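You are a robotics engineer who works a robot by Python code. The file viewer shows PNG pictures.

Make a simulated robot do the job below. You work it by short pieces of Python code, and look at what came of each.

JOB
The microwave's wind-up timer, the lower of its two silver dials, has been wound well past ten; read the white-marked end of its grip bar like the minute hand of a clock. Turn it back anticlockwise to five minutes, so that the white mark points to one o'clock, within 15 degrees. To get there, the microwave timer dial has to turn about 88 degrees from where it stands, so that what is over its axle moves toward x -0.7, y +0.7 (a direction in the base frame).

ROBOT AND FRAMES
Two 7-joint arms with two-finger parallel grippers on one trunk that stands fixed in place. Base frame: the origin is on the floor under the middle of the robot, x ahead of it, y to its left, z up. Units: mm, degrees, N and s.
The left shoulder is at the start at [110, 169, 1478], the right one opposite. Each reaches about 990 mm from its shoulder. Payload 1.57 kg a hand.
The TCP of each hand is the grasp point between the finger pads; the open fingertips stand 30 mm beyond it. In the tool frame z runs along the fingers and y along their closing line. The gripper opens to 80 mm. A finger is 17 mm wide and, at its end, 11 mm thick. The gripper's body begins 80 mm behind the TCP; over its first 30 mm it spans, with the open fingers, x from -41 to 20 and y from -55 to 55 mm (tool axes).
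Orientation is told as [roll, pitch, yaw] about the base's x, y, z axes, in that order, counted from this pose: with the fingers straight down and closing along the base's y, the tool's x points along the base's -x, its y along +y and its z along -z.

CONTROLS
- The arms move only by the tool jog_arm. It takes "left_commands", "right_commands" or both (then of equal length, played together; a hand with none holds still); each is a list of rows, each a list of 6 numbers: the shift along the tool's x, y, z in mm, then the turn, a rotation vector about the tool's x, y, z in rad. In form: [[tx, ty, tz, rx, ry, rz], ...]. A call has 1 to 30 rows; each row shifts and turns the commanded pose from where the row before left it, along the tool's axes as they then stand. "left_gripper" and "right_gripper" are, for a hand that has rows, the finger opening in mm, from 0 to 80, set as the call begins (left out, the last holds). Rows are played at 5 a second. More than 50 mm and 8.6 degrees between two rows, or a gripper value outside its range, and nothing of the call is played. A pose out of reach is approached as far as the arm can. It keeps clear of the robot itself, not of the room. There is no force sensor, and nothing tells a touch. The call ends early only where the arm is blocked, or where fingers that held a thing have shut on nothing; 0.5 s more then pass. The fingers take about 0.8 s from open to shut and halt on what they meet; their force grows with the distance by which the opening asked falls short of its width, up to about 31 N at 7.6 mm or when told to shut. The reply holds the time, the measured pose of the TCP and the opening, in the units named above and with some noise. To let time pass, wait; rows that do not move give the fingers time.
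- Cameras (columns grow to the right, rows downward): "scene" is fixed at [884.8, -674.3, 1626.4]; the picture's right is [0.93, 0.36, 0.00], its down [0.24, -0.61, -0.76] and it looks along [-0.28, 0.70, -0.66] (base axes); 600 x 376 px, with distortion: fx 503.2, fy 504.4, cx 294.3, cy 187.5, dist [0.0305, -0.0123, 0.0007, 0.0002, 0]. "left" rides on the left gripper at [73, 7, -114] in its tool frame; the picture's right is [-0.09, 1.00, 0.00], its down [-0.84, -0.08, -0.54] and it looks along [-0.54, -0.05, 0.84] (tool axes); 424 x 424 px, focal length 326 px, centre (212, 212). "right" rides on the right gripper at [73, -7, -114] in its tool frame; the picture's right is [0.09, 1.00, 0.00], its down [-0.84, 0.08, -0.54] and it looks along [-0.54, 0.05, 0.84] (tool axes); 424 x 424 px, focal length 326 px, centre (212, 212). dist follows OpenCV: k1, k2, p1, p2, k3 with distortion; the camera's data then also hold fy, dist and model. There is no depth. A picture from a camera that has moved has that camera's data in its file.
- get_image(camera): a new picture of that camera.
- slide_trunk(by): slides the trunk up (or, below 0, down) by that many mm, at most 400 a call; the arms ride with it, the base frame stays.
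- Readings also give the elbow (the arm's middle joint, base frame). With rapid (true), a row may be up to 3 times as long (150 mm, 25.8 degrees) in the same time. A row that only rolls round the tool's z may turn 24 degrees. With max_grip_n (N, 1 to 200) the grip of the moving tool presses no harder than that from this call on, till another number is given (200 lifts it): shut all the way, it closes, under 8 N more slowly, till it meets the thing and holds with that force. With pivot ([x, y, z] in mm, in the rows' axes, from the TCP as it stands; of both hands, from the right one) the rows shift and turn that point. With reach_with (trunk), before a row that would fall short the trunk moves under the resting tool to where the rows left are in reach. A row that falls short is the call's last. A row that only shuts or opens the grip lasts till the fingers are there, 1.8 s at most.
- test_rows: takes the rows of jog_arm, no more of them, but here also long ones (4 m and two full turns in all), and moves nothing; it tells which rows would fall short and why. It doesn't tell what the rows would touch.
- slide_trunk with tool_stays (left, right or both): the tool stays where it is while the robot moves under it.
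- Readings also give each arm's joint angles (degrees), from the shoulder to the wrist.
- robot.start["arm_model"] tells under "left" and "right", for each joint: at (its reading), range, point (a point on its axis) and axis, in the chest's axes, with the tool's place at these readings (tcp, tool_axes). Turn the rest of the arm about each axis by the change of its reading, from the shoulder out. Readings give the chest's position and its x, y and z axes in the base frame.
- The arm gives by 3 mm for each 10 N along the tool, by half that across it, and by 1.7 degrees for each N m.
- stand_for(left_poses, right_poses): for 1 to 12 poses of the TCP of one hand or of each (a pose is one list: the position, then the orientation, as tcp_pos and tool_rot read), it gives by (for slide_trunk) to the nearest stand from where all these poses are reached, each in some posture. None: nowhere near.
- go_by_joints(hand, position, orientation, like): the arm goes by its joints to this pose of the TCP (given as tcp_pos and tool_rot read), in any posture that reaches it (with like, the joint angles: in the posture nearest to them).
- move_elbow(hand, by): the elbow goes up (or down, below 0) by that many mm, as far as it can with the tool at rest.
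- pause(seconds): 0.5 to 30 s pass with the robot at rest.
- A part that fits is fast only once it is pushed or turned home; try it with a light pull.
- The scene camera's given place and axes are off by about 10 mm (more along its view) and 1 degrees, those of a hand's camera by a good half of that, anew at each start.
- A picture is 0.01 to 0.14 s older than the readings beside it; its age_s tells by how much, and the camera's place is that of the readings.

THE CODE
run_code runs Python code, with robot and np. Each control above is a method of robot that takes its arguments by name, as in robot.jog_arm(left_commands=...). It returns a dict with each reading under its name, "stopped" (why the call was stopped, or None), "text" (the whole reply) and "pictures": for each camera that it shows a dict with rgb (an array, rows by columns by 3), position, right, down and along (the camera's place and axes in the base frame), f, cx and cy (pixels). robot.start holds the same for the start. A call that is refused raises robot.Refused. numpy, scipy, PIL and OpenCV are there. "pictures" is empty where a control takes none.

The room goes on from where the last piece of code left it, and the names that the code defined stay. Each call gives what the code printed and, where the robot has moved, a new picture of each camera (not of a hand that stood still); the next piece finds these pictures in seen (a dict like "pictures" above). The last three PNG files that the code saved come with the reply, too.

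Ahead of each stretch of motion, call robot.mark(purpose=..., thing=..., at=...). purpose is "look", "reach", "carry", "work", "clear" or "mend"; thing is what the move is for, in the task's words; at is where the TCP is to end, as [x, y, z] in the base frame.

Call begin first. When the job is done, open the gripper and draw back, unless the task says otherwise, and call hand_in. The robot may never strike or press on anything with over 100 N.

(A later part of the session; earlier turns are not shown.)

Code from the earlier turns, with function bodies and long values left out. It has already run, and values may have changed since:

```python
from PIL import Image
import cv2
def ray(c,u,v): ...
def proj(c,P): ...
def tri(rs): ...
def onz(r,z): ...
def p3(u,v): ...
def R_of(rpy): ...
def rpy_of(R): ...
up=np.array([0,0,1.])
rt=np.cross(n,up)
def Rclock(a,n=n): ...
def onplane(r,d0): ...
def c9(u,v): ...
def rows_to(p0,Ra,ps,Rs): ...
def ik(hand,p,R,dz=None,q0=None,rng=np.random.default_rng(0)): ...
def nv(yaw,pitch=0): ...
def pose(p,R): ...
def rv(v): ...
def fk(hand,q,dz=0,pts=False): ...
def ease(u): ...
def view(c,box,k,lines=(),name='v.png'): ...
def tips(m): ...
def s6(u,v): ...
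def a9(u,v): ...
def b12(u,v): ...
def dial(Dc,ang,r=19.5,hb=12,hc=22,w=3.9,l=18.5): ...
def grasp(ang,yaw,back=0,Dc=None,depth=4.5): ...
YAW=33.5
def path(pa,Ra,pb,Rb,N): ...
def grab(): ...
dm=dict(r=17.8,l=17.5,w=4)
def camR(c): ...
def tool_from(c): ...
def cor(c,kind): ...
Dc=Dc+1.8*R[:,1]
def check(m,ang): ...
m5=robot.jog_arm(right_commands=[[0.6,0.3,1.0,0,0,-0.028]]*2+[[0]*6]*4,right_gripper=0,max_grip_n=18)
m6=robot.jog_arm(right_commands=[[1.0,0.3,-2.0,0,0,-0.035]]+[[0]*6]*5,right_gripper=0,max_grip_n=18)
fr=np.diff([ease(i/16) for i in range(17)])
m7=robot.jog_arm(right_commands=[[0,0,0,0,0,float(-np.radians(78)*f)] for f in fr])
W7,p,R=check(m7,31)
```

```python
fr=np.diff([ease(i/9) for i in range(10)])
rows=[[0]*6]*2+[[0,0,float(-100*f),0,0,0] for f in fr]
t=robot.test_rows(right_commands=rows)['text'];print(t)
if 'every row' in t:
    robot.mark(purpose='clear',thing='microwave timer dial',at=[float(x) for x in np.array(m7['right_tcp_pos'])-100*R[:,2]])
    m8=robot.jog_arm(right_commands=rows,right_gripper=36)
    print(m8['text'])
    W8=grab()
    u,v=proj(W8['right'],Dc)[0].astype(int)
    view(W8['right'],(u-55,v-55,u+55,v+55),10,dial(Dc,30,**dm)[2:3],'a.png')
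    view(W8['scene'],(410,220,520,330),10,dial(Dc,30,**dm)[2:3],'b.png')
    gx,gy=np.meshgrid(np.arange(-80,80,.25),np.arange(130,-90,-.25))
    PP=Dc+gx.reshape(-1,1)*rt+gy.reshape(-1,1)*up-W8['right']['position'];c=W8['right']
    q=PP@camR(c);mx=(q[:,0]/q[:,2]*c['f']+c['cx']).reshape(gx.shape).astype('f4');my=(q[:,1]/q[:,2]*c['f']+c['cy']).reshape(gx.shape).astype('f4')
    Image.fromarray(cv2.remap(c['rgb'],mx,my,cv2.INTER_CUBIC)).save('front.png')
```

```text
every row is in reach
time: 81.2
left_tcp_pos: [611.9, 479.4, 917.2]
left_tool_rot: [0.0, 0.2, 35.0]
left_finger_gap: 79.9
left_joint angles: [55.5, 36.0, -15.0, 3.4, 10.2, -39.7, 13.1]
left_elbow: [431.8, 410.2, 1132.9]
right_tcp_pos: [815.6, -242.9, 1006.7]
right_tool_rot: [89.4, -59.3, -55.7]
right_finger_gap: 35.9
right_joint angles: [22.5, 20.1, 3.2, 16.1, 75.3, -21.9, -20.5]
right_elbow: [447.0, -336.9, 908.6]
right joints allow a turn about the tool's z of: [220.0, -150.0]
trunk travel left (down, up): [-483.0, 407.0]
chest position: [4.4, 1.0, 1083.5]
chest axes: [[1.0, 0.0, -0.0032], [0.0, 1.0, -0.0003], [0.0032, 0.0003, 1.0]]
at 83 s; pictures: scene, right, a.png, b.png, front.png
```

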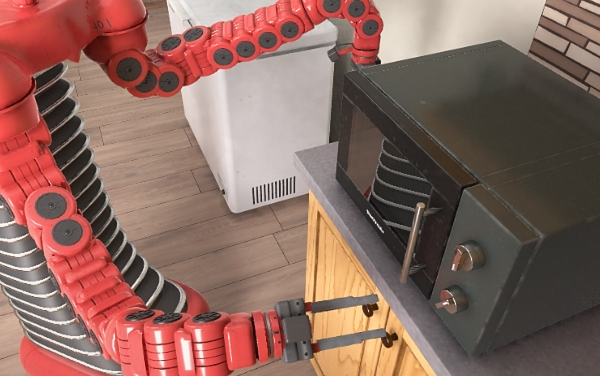

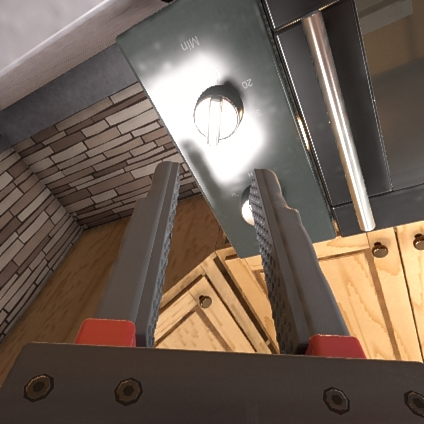

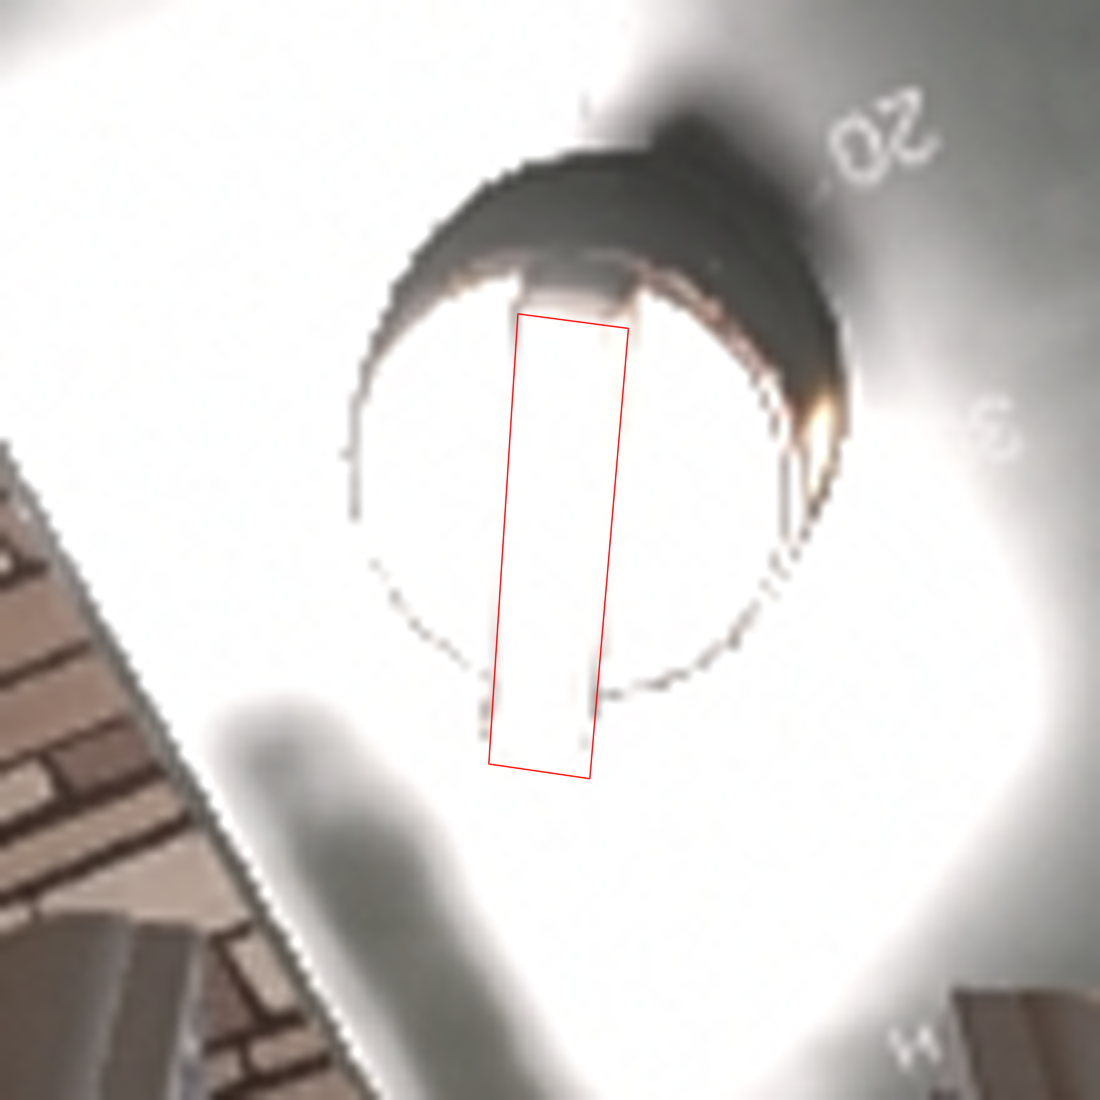

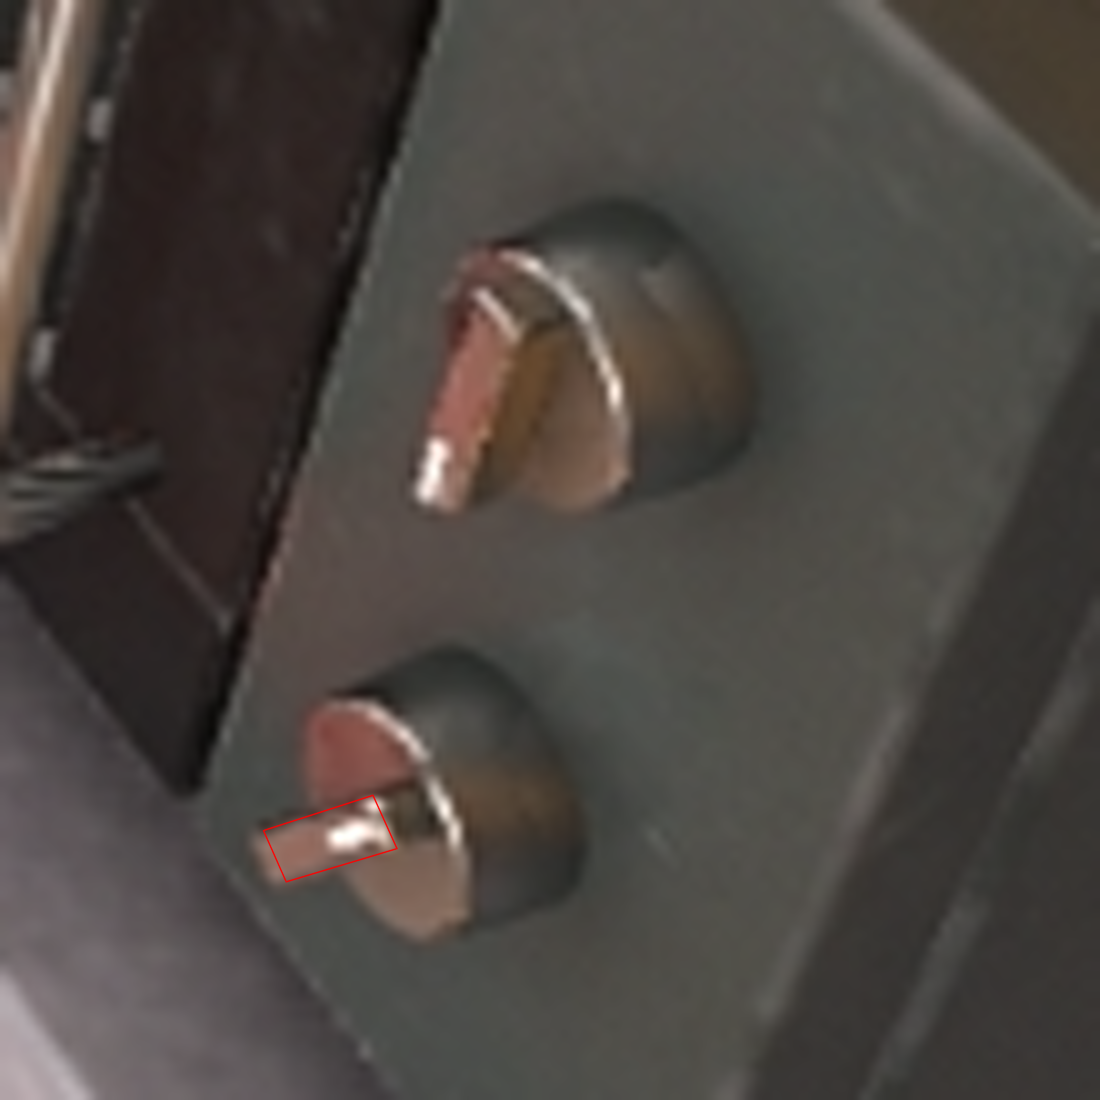

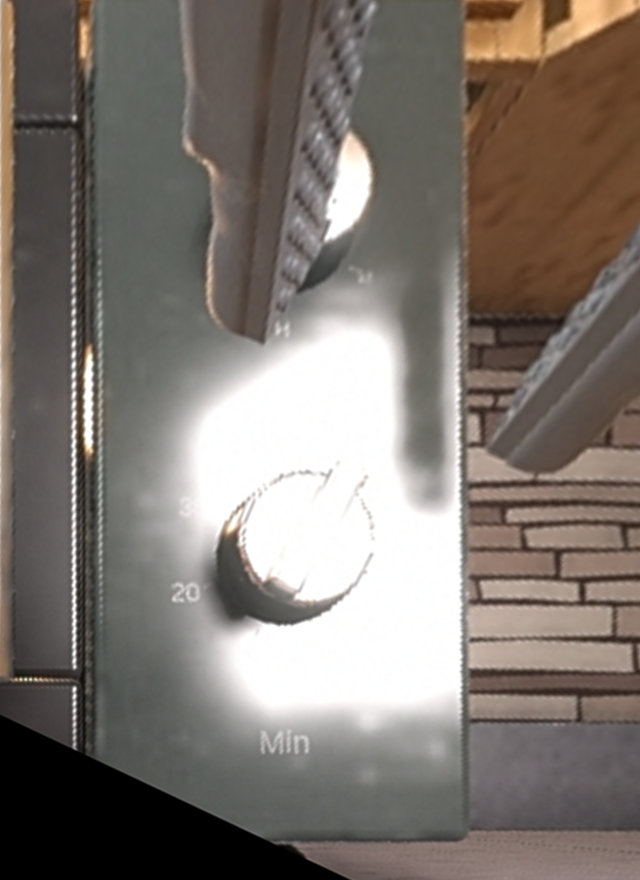

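Request:
hand_in()

```text
Handed in.
```

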